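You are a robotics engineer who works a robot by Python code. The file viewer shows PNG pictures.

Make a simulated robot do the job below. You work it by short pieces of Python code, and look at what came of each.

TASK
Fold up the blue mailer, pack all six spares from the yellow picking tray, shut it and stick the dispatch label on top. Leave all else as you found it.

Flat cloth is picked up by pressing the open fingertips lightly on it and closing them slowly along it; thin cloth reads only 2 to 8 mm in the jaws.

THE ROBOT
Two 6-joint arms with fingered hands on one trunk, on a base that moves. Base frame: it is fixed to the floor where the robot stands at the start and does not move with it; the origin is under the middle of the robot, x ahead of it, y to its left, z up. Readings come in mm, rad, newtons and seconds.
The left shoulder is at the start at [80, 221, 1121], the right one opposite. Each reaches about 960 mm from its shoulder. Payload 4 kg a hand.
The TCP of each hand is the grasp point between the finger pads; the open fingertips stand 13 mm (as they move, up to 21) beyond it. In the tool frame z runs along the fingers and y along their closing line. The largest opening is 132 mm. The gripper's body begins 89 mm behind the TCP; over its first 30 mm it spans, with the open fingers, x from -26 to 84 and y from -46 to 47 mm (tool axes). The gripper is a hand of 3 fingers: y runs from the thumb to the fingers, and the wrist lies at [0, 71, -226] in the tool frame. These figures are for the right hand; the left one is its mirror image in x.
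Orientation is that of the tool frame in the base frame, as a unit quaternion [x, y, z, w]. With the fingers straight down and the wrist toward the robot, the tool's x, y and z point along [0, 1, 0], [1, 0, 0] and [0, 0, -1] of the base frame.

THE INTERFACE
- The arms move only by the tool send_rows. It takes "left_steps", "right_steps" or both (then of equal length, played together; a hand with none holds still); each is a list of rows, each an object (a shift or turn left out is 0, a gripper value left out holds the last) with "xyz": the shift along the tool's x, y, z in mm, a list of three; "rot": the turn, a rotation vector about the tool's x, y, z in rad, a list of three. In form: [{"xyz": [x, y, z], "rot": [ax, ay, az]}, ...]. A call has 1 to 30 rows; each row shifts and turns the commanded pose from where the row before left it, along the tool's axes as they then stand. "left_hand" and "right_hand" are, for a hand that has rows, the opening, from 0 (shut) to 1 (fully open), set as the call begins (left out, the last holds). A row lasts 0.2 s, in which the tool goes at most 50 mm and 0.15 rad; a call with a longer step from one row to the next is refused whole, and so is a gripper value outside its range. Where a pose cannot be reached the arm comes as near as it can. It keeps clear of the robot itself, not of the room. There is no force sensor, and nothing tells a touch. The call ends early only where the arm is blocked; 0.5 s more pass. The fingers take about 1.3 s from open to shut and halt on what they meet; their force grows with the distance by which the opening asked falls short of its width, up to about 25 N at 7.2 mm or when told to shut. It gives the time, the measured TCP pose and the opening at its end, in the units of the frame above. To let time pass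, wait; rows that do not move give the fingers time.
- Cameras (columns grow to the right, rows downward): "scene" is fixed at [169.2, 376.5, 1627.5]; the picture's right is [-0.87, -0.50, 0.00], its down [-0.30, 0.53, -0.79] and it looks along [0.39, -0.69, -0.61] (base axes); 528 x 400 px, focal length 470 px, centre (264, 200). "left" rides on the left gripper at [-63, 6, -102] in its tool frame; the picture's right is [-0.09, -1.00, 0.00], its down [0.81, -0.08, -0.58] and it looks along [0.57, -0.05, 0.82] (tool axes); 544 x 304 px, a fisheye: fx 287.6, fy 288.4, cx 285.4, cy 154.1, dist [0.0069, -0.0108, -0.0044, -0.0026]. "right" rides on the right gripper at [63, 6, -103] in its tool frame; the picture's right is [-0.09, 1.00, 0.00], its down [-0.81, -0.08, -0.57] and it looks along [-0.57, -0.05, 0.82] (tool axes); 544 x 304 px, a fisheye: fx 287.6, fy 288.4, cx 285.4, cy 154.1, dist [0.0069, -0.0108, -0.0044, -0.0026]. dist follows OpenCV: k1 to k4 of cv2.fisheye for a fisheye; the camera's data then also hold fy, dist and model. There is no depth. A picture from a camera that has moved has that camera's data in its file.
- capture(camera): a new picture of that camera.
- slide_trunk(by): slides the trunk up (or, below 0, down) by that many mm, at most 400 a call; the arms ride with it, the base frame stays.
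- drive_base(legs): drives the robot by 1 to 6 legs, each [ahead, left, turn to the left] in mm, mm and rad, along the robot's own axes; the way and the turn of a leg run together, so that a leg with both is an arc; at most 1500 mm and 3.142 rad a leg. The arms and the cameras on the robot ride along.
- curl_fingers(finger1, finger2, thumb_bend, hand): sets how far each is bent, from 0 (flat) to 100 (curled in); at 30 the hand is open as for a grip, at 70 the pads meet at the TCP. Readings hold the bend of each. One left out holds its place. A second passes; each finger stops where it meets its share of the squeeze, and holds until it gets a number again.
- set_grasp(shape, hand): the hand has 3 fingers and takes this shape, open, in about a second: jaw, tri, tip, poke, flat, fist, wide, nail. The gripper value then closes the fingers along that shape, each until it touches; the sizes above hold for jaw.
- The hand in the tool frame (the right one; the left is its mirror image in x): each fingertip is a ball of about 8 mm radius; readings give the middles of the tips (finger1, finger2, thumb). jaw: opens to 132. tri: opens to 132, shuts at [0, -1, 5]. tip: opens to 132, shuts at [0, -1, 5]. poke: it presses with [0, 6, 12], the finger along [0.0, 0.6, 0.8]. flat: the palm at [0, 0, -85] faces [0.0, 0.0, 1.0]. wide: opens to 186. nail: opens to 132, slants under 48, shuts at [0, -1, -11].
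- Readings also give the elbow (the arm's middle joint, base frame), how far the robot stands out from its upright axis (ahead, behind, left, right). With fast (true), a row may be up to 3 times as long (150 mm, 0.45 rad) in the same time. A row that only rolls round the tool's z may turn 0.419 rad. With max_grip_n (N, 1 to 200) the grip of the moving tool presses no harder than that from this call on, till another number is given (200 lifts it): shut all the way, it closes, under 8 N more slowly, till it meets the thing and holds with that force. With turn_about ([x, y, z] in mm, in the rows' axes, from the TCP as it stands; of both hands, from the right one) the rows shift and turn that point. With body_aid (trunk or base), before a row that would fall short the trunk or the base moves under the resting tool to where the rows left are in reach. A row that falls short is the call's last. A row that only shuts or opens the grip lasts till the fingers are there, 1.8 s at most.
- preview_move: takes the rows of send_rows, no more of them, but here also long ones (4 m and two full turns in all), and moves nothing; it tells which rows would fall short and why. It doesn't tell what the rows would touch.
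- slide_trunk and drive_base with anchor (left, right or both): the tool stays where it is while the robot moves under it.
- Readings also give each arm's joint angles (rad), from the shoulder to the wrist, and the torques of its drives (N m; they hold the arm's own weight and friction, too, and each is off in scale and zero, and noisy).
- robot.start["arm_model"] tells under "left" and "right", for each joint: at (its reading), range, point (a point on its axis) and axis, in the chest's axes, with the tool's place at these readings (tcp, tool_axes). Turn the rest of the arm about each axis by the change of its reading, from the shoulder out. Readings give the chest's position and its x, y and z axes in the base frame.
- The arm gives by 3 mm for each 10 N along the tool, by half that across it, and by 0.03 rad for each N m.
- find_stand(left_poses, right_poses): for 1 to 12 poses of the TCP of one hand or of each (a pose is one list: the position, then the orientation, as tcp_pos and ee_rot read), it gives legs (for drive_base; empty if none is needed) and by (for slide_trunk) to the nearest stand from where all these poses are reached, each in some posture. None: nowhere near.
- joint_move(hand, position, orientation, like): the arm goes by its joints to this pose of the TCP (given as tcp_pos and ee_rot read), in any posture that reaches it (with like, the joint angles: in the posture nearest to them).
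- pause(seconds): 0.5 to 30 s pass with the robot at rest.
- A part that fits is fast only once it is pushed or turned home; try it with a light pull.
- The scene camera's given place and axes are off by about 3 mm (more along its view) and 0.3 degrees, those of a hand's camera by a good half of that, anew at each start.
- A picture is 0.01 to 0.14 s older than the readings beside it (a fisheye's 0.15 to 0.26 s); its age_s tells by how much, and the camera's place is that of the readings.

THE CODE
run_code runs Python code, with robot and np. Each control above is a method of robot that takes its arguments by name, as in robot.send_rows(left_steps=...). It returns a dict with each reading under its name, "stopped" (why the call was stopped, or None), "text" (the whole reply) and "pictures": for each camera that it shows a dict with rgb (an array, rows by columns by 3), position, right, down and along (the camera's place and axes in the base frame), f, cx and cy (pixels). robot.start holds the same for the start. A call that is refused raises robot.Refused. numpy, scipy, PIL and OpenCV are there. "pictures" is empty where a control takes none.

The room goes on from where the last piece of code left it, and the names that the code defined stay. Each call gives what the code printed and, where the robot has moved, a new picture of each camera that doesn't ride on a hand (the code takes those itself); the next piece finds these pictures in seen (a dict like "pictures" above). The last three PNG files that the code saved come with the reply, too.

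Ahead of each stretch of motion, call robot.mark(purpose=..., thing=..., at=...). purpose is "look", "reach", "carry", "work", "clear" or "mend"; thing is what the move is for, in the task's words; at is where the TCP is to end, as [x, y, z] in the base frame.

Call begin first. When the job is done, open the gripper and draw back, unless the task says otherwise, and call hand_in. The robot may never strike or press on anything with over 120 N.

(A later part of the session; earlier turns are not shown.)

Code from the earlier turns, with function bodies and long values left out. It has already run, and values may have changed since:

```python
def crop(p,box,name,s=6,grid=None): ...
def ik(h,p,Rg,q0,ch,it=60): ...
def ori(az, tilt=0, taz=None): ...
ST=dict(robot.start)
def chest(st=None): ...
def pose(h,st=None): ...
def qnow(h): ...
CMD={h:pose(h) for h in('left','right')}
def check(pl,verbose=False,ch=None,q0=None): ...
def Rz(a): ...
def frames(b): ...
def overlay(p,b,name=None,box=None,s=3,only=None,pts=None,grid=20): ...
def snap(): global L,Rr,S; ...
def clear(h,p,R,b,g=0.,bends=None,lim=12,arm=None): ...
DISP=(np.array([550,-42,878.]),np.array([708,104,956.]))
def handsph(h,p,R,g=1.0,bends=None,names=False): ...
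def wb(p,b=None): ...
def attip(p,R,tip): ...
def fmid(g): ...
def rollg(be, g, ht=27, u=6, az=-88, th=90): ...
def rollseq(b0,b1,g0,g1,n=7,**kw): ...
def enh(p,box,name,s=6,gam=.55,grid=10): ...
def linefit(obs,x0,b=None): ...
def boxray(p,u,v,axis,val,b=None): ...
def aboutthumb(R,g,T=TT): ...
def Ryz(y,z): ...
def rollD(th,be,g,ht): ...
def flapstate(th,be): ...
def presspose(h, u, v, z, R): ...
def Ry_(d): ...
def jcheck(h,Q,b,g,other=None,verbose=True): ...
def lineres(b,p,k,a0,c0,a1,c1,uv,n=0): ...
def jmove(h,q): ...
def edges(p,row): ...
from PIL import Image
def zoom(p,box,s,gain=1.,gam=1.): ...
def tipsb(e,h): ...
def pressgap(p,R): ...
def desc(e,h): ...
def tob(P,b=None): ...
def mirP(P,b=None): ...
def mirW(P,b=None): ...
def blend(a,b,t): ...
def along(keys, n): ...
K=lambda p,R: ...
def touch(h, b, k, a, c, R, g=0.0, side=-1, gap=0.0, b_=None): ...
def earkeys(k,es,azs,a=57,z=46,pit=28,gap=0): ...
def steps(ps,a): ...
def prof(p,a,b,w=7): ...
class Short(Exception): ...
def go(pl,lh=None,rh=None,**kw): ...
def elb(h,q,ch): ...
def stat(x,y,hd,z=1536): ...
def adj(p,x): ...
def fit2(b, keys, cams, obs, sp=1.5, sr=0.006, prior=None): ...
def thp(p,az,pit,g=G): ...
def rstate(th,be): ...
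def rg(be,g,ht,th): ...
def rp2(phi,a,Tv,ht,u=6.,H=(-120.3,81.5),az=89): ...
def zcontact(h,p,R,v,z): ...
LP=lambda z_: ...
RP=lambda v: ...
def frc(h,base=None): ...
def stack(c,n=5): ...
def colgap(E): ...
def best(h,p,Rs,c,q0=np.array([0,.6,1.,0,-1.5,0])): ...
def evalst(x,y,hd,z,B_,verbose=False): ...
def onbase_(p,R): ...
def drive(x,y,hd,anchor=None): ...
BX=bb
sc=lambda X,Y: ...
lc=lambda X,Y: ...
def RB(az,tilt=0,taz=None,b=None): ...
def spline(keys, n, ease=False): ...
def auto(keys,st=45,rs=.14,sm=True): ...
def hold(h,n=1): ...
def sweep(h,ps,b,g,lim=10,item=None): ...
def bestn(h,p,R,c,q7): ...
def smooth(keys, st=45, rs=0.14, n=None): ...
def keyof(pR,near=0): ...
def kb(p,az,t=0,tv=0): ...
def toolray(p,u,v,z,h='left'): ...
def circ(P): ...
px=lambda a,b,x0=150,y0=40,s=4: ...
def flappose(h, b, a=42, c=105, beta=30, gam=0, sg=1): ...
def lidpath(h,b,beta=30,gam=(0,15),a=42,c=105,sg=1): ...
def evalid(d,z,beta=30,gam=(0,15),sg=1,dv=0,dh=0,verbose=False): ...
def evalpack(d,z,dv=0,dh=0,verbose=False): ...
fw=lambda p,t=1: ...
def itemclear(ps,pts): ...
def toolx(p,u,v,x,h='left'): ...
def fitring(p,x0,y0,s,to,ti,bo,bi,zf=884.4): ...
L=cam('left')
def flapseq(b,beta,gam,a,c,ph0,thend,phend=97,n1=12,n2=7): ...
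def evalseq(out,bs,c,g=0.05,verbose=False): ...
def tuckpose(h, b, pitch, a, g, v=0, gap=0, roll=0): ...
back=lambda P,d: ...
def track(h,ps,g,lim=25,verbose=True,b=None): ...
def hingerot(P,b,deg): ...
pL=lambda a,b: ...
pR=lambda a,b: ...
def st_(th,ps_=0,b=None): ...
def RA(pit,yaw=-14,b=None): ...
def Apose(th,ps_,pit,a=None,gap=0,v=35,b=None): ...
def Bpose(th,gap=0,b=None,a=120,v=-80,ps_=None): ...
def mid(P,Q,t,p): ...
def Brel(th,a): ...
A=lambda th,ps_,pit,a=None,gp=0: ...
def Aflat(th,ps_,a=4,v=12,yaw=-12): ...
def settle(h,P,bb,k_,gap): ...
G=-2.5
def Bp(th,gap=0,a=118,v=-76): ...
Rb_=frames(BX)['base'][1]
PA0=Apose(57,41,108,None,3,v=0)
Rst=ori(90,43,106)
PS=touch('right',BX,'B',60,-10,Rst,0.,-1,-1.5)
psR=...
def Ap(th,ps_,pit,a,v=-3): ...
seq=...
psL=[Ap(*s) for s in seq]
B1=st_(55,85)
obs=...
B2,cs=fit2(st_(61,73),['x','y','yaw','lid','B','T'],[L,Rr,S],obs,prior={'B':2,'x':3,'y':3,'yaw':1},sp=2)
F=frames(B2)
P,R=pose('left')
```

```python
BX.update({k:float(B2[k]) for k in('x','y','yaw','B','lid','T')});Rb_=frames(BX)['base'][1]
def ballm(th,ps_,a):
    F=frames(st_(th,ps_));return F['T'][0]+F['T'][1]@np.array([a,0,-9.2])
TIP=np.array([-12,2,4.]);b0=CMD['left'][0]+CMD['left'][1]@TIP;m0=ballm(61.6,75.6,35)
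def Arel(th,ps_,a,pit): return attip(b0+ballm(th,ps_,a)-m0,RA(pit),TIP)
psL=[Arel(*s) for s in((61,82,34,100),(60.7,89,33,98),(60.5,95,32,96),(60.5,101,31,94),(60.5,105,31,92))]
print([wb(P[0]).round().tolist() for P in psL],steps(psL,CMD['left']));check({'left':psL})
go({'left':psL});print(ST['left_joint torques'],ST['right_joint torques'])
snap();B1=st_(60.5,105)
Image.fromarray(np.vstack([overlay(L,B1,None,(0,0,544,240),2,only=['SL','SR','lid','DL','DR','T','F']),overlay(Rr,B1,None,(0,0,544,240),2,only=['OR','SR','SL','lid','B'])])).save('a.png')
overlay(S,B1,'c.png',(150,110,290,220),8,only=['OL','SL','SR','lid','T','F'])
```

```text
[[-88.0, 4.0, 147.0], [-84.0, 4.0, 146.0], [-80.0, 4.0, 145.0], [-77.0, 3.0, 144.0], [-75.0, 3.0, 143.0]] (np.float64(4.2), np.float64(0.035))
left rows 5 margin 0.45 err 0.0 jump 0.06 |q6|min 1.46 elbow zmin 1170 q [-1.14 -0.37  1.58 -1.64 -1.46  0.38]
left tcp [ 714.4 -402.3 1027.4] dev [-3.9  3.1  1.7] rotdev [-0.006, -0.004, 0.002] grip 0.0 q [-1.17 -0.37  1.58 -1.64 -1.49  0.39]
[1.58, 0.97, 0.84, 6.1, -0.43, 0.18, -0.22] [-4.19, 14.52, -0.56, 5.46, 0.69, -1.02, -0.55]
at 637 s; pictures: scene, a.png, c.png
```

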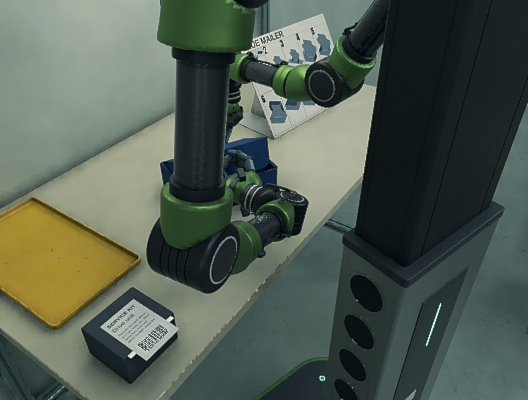

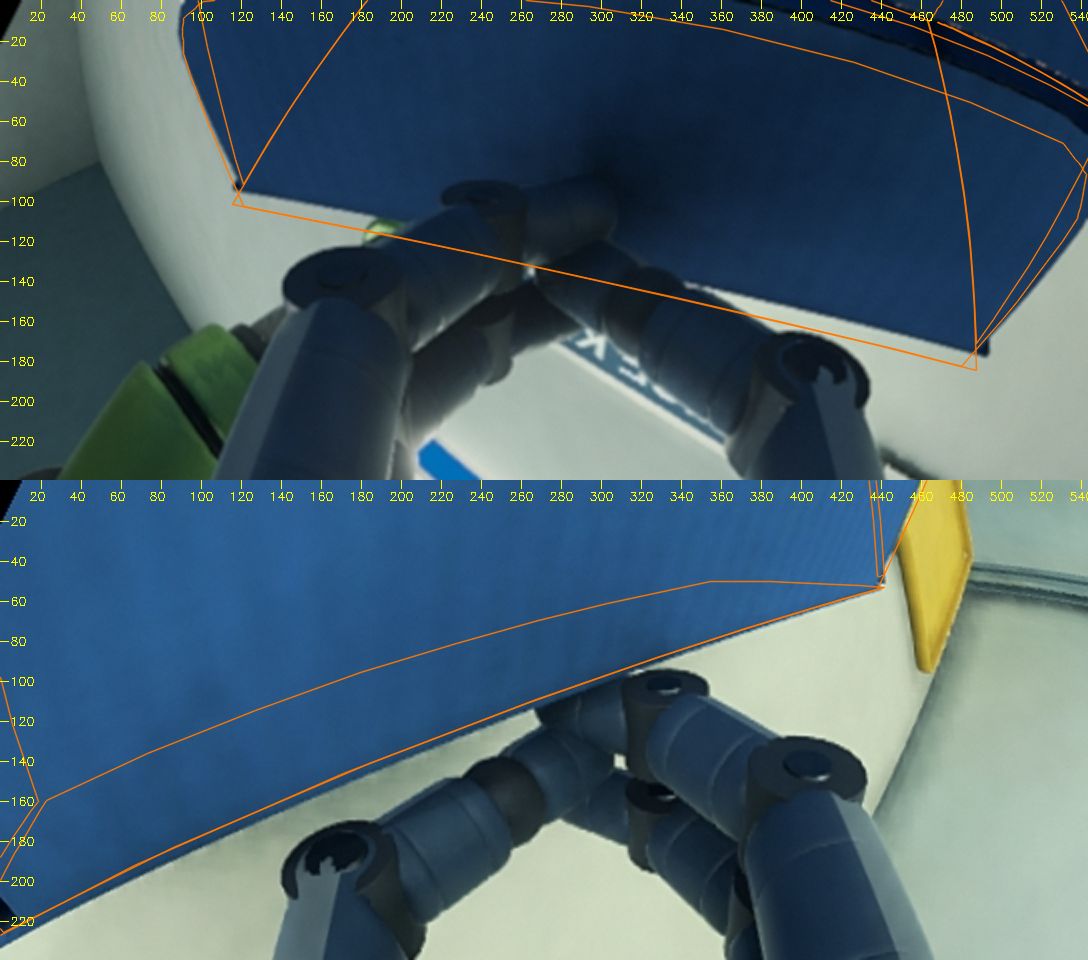

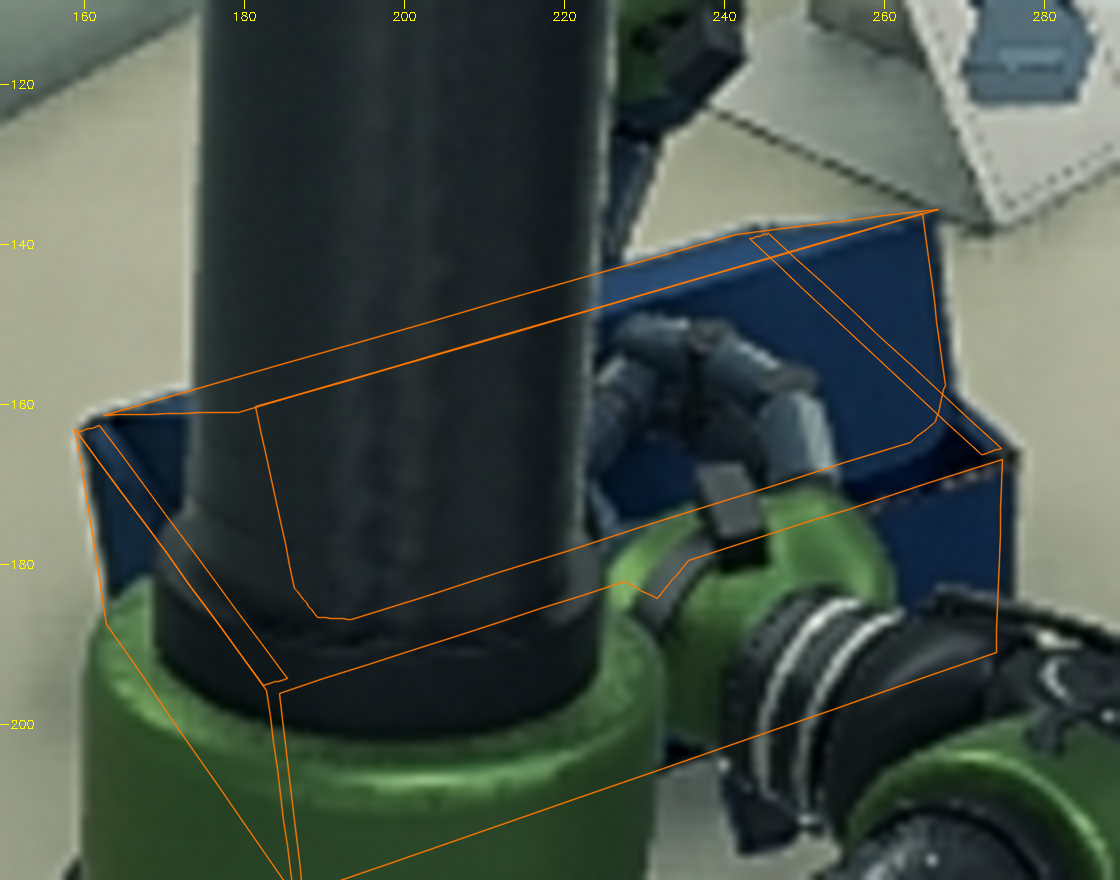

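```python
Image.fromarray(zoom(L,(380,0,544,190),5,3,.8)).save('b.png')
crop(dict(S,rgb=(np.clip(S['rgb']/255.*2.5,0,1)**.8*255).astype(np.uint8)),(235,125,290,195),'c.png',13,10)
obs=[(0,'lid',160,-117,-1.2,116,95),(0,'lid',160,117,-1.2,494,177.5),(1,'B',80,124.5,-1.2,440.5,53),
(2,'T',66.5,-105,0,266.5,164.5),(2,'lid',160,-117,-1.2,267.3,137),(2,'OR',79.5,-81.5,-1.2,276.7,166),(2,'OL',79.5,-81.5,-1.2,159.8,162.3),(2,'OR',0,-81.5,-1.2,276,190.5)]
B2,cs=fit2(st_(62,102),['x','y','yaw','lid','B','T'],[L,Rr,S],obs,prior={'B':2,'x':2,'y':2,'yaw':.7},sp=2)
Image.fromarray(overlay(dict(cs[0],rgb=(np.clip(L['rgb']/255.*2.5,0,1)**.8*255).astype(np.uint8)),B2,None,(60,0,544,200),2.8,only=['lid','T','F'])).save('a.png')
F=frames(B2);print('theta',B2['lid']+B2['B']-90,'crease',wb(F['T'][0],B2).round(),'edge',wb(F['T'][0]+F['T'][1][:,0]*71,B2).round(),'A',wb(pose('left')[0],B2).round())
P,R=pose('left');print('ball on tuck',((P+R@np.array(ST['left_fingertips'][0])-F['T'][0])@F['T'][1]).round(1))
```

```text
{'x': 781.3, 'y': -445.6, 'yaw': -30.2, 'lid': 63.8, 'B': 88.8, 'T': 104.3} res [0.3 0.2 0.4 0.9 0.7 0.5 0.8 0.2] cam [[-1.914, 0.108, 0.541, 0.001, -0.002, -0.001], [1.298, -0.48, 0.831, 0.001, -0.002, -0.002], [0.057, 0.12, 0.081, -0.0, -0.0, 0.002]]
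theta 62.57084982275694 crease [-58.   0. 153.] edge [-74.  -0.  84.] A [-80.   4. 145.]
ball on tuck [ 24.5   2.8 -12.5]
at 637 s; pictures: b.png, c.png, a.png
```

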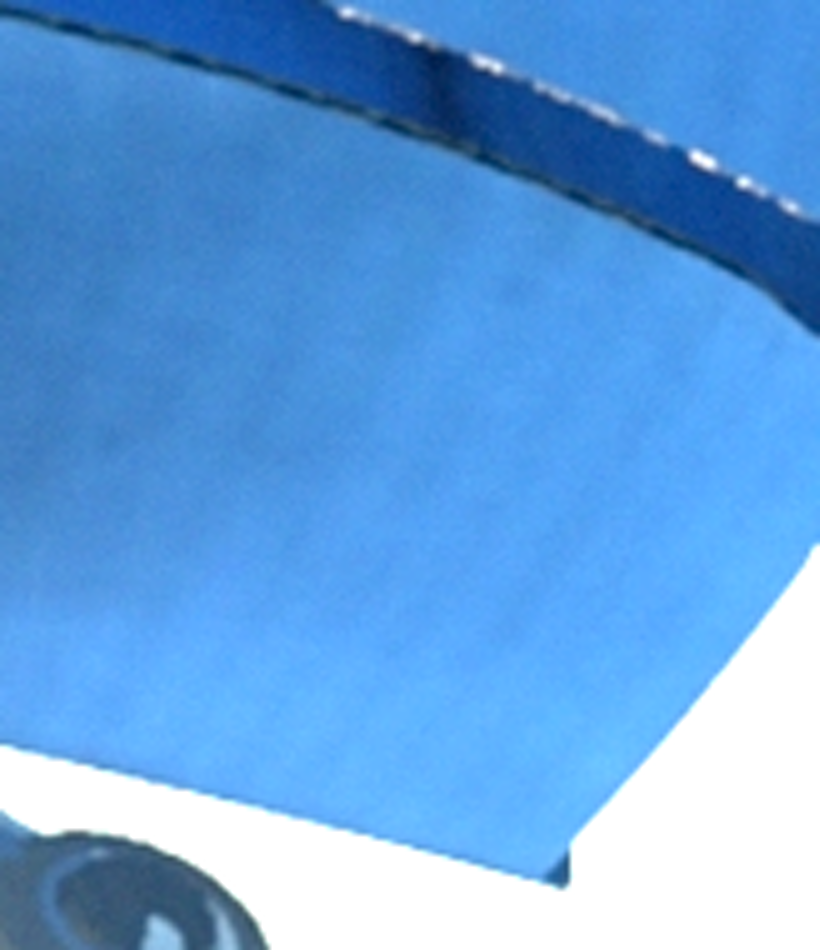

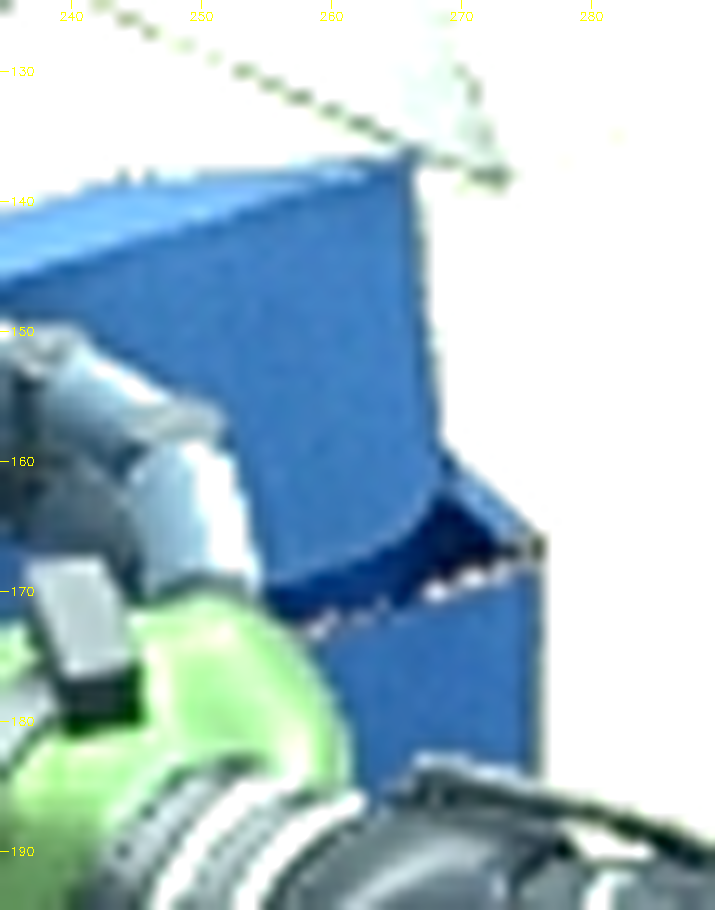

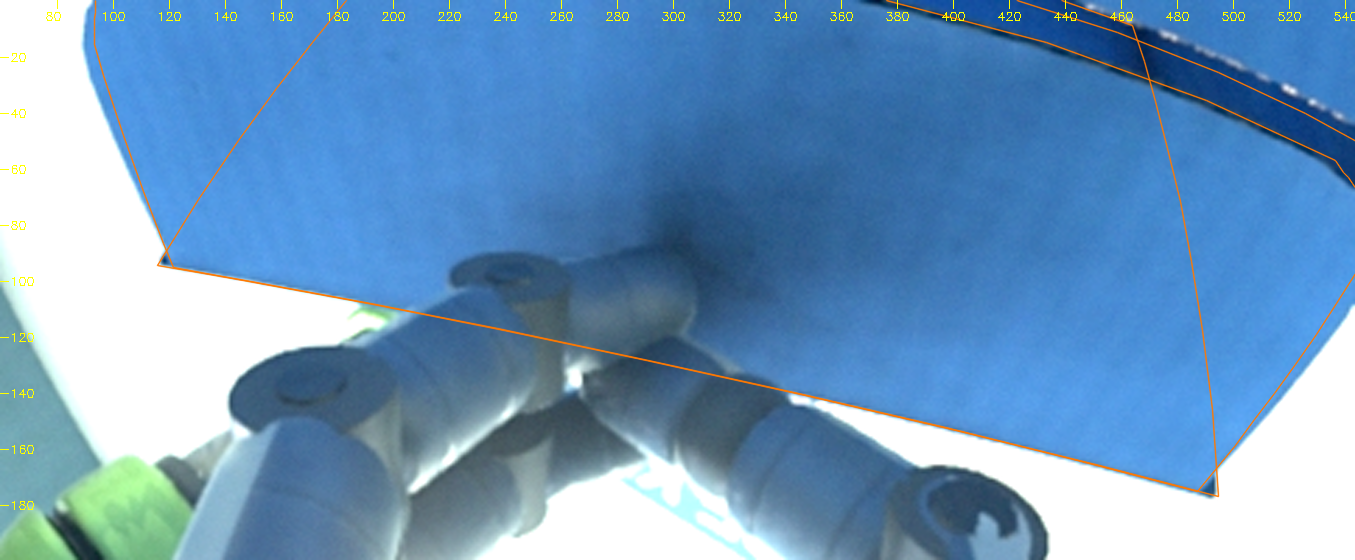

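```python
BX.update({k:float(B2[k]) for k in('x','y','yaw','B','lid','T')})
b0=CMD['left'][0]+CMD['left'][1]@TIP;m0=ballm(62.6,104.3,25)
psL=[Arel(*s) for s in((64,103.3,25,92),(66,102,25.5,92),(68,100.6,26,92),(70,99.3,26,92),(72,98,26,92))]
print([wb(P[0]).round().tolist() for P in psL],clear('left',*psL[-1],st_(72,98),0.,lim=30,arm=ik('left',*psL[-1],qnow('left'),chest())[0]));check({'left':psL})
go({'left':psL});print(ST['left_joint torques'],ST['right_joint torques'])
snap();B1=st_(72,98)
Image.fromarray(overlay(dict(L,rgb=(np.clip(L['rgb']/255.*2.2,0,1)**.8*255).astype(np.uint8)),B1,None,(0,0,544,240),2.4,only=['lid','T','F'])).save('a.png')
overlay(dict(S,rgb=(np.clip(S['rgb']/255.*2.2,0,1)**.8*255).astype(np.uint8)),B1,'c.png',(150,110,290,220),8,only=['OL','lid'])
```

```text
[[-76.0, 3.0, 139.0], [-78.0, 3.0, 134.0], [-80.0, 3.0, 128.0], [-82.0, 3.0, 122.0], [-84.0, 3.0, 117.0]] ['F:f1d 18o', 'lid:f2tip 5i', 'T:f1tip -0o']
left rows 5 margin 0.51 err 0.1 jump 0.02 |q6|min 1.46 elbow zmin 1170 q [-1.18 -0.35  1.48 -1.63 -1.5   0.46]
left tcp [ 707.7 -399.   998.8] dev [-2.8  1.8 -0.9] rotdev [-0.007, -0.007, 0.003] grip 0.0 q [-1.2  -0.35  1.48 -1.63 -1.52  0.47]
[1.4, 1.48, 0.48, 5.91, -0.66, 0.16, -0.13] [-4.0, 14.55, -0.56, 5.32, 0.68, -0.89, -0.54]
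at 643 s; pictures: scene, a.png, c.png
```

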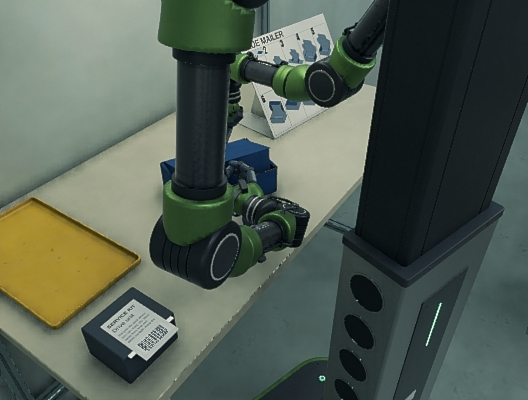

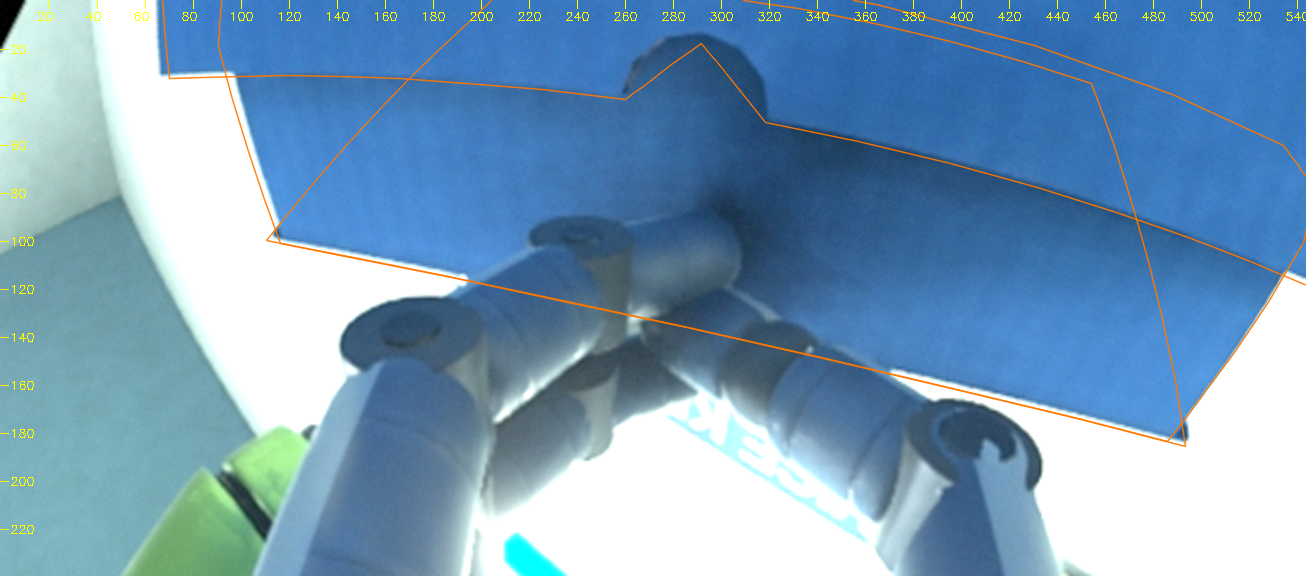

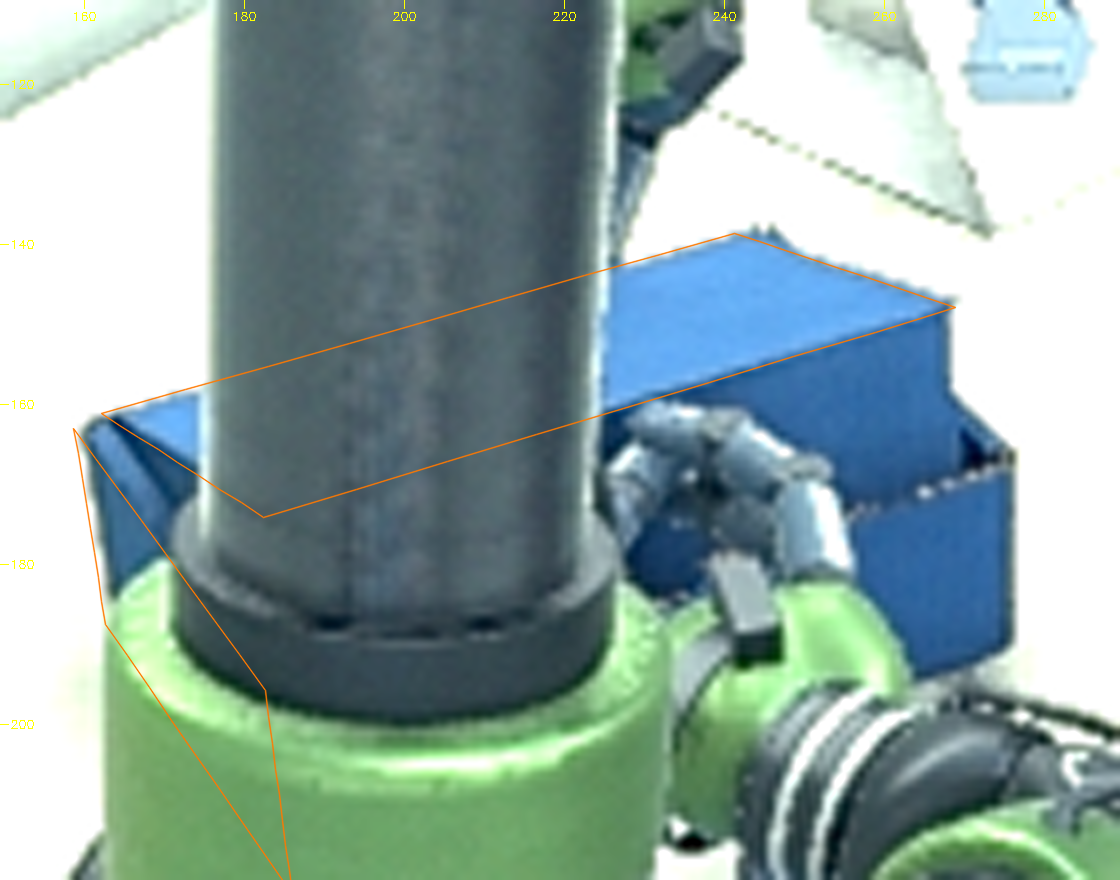

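```python
BX.update(lid=72.5,T=98.)
def Bq(th,gap=0,a=122,v=-25): return touch('right',st_(th,170+ (th-72)*.4-th),'lid',a,v,ori(88,38,86),0.,-1,gap+G)
P72=Bq(71.5,6);p0=CMD['right']
psR=spline([p0,(p0[0]+Rb_[:,0]*6+[0,0,22],p0[1]),mid(p0,P72,.4,[96,-16,122]),mid(p0,P72,.9,[10,-24,140]),P72],7)
print([(wb(P[0]).round().tolist(),clear('right',*P,BX,0.,lim=8)) for P in psR])
dn=[Bq(t) for t in(72,74,77,80.5,84,87,89,90.5,91.5)]
a0=CMD['left'];bk=[(a0[0]+Rb_@np.array([-du,0,dz]),a0[1]) for du,dz in((0,0),(4,-3),(12,-3),(22,0),(32,5),(42,10),(50,15),(56,20),(60,24))]
psL=[a0]*len(psR)+bk;psR+=dn
check({'left':psL,'right':psR});print(steps(psR,p0),wb(dn[-1][0]),clear('right',*dn[-1],st_(91.5,86),0.,lim=12))
for a,b_ in zip(psL[6:],psR[6:]):
    C1,r1=handsph('left',*a,0.);C2,r2=handsph('right',*b_,0.);print(round((np.linalg.norm(C1[:,None]-C2[None],axis=2)-r1[:,None]-r2[None]).min()),end=' ')
```

```text
[([106.0, -12.0, 88.0], ['B:f1tip 4o', 'lid:f1tip 4o']), ([97.0, -15.0, 112.0], []), ([75.0, -18.0, 125.0], []), ([50.0, -20.0, 132.0], []), ([25.0, -23.0, 136.0], []), ([-1.0, -25.0, 138.0], []), ([-27.0, -27.0, 135.0], ['lid:f1tip 3o'])]
left rows 16 margin 0.24 err 0.1 jump 0.05 |q6|min 1.50 elbow zmin 1170 q [-1.47 -0.43  1.62 -1.52 -1.76  0.41]
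right rows 16 margin 0.09 err 0.1 jump 0.18 |q6|min 1.76 elbow zmin 1159 q [-0.33 -0.08  1.85 -0.04 -1.77 -1.05]
(np.float64(26.1), np.float64(0.059)) [-38.28 -26.84  85.65] ['lid:thtip -3o']
34 31 33 37 43 51 59 62 62 63
at 643 s; pictures: none, as the robot has not moved
```

```python
robot.mark(purpose='work',thing='mailer lid',at=dn[-1][0].round().tolist())
go({'left':psL,'right':psR});print(ST['left_joint torques'],ST['right_joint torques'])
snap();B1=st_(90,88)
Image.fromarray(np.vstack([overlay(dict(L,rgb=(np.clip(L['rgb']/255.*1.5,0,1)**.8*255).astype(np.uint8)),B1,None,(0,0,544,200),2,only=['lid','F']),overlay(Rr,B1,None,(0,0,544,304),2,only=['SR','SL','lid'])])).save('a.png')
crop(dict(S,rgb=(np.clip(S['rgb']/255.*1.6,0,1)**.8*255).astype(np.uint8)),(150,110,290,230),'c.png',8,10)
```

```text
left tcp [ 656.6 -369.8 1022.7] dev [-2.   0.9 -1. ] rotdev [-0.007, -0.003, 0.004] grip 0.0 q [-1.49 -0.43  1.61 -1.52 -1.78  0.42]
right tcp [ 733.6 -450.8  970.5] dev [-1.1 -1.3  2. ] rotdev [-0.0, 0.004, 0.003] grip 0.2 q [-0.33 -0.09  1.86 -0.04 -1.78 -1.06]
[-0.09, -0.94, 0.43, 6.58, -1.14, -0.42, 0.19] [-2.94, 6.43, -0.64, 5.51, -0.03, 0.22, -0.06]
at 650 s; pictures: scene, a.png, c.png
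```

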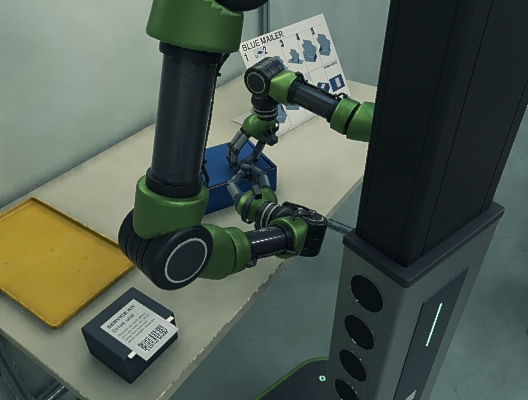

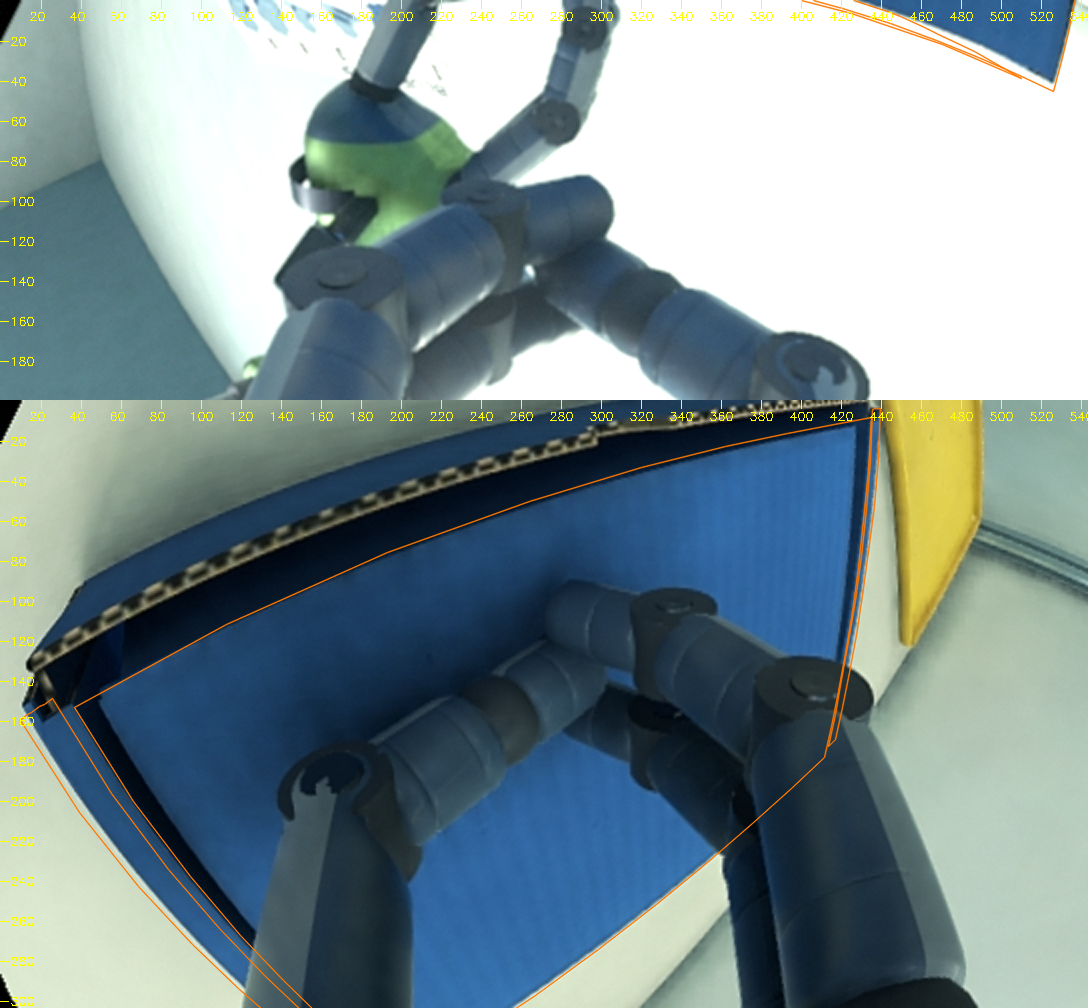

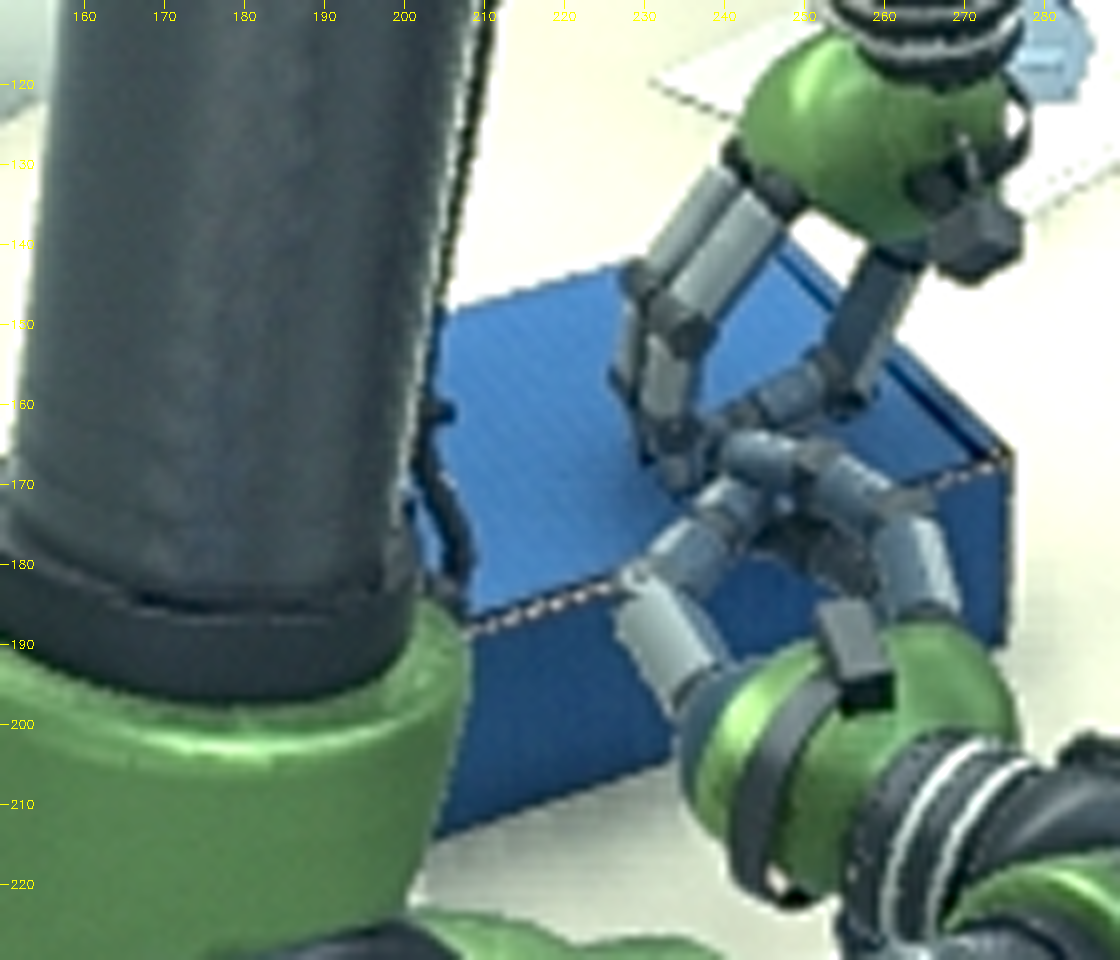

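```python
robot.mark(purpose='clear',thing='mailer lid',at=(CMD['right'][0]+[0,0,70]).round().tolist())
p,R=CMD['right'];go({'right':[(p+Rb_@np.array([0,-dv,dz]),R) for dv,dz in((0,2),(0,5),(0,10),(3,20),(12,42),(25,70))]})
snap();B1=st_(90,88)
Image.fromarray(overlay(Rr,B1,None,(0,0,544,304),2.4,only=['SR','SL','lid','F'])).save('a.png')
crop(dict(S,rgb=(np.clip(S['rgb']/255.*1.6,0,1)**.8*255).astype(np.uint8)),(150,110,290,230),'c.png',8,10)
crop(S,(70,275,190,395),'d.png',9,10)
```

```text
right tcp [ 719.9 -474.  1037.7] dev [-2.3 -2.9 -0.8] rotdev [0.0, 0.005, 0.004] grip 0.2 q [-0.26 -0.08  2.06 -0.05 -1.98 -1.13]
at 655 s; pictures: scene, a.png, c.png, d.png
```

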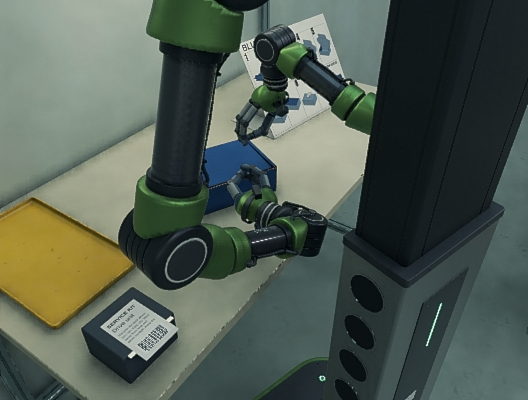

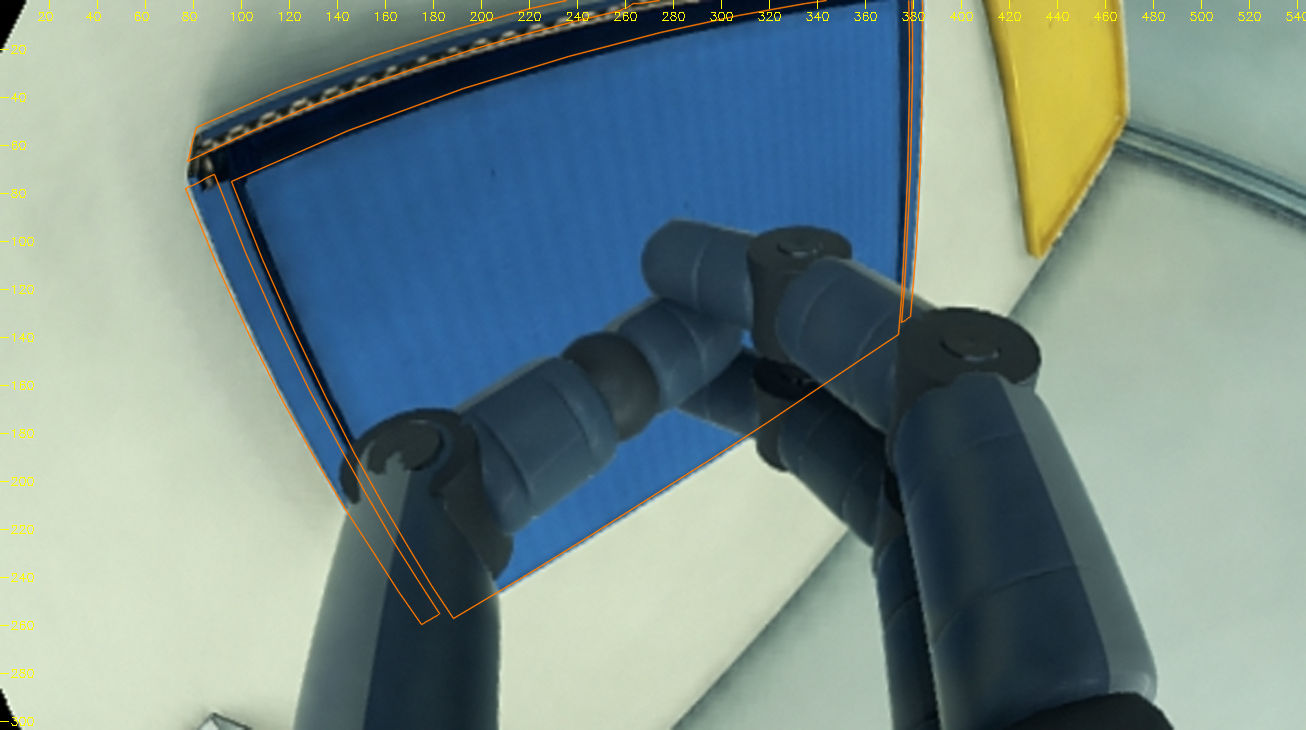

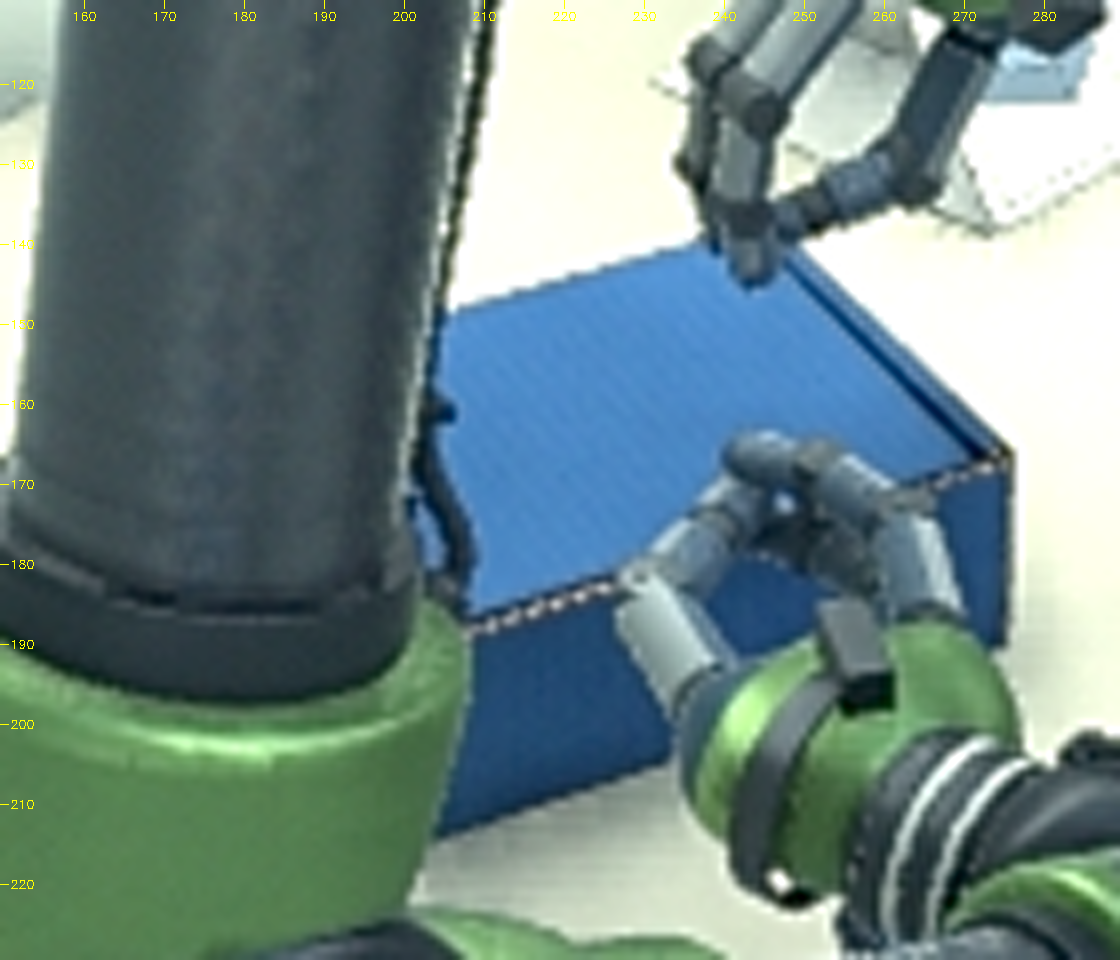

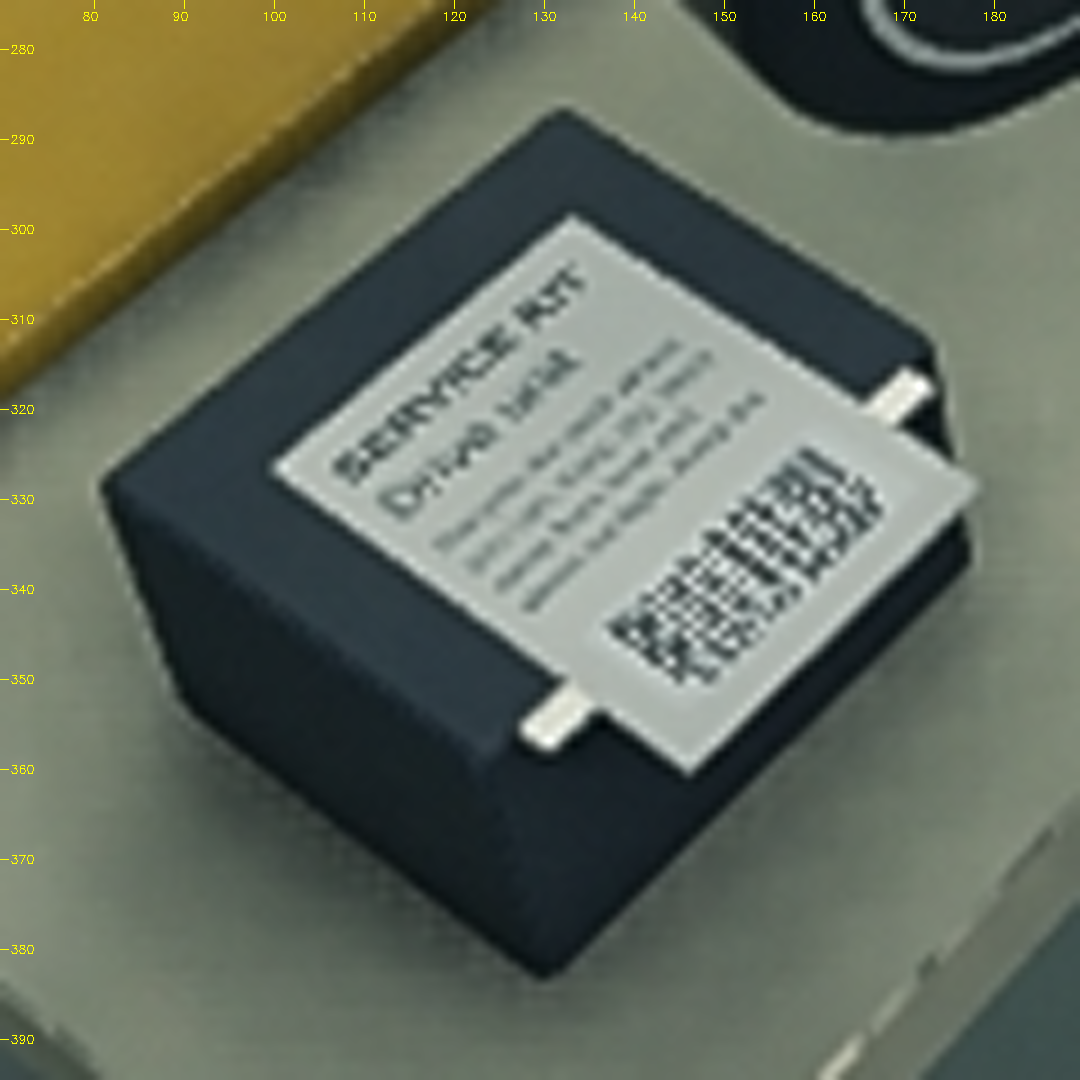

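```python
import inspect
snap()
from PIL import Image
Image.fromarray(S['rgb']).resize((1056,800),Image.LANCZOS).save('s.png')
Image.fromarray(L['rgb']).resize((1088,608),Image.LANCZOS).save('l.png')
Image.fromarray(Rr['rgb']).resize((1088,608),Image.LANCZOS).save('r.png')
print(DISP)
```

```text
(array([550., -42., 878.]), array([708., 104., 956.]))
at 659 s; pictures: s.png, l.png, r.png
```

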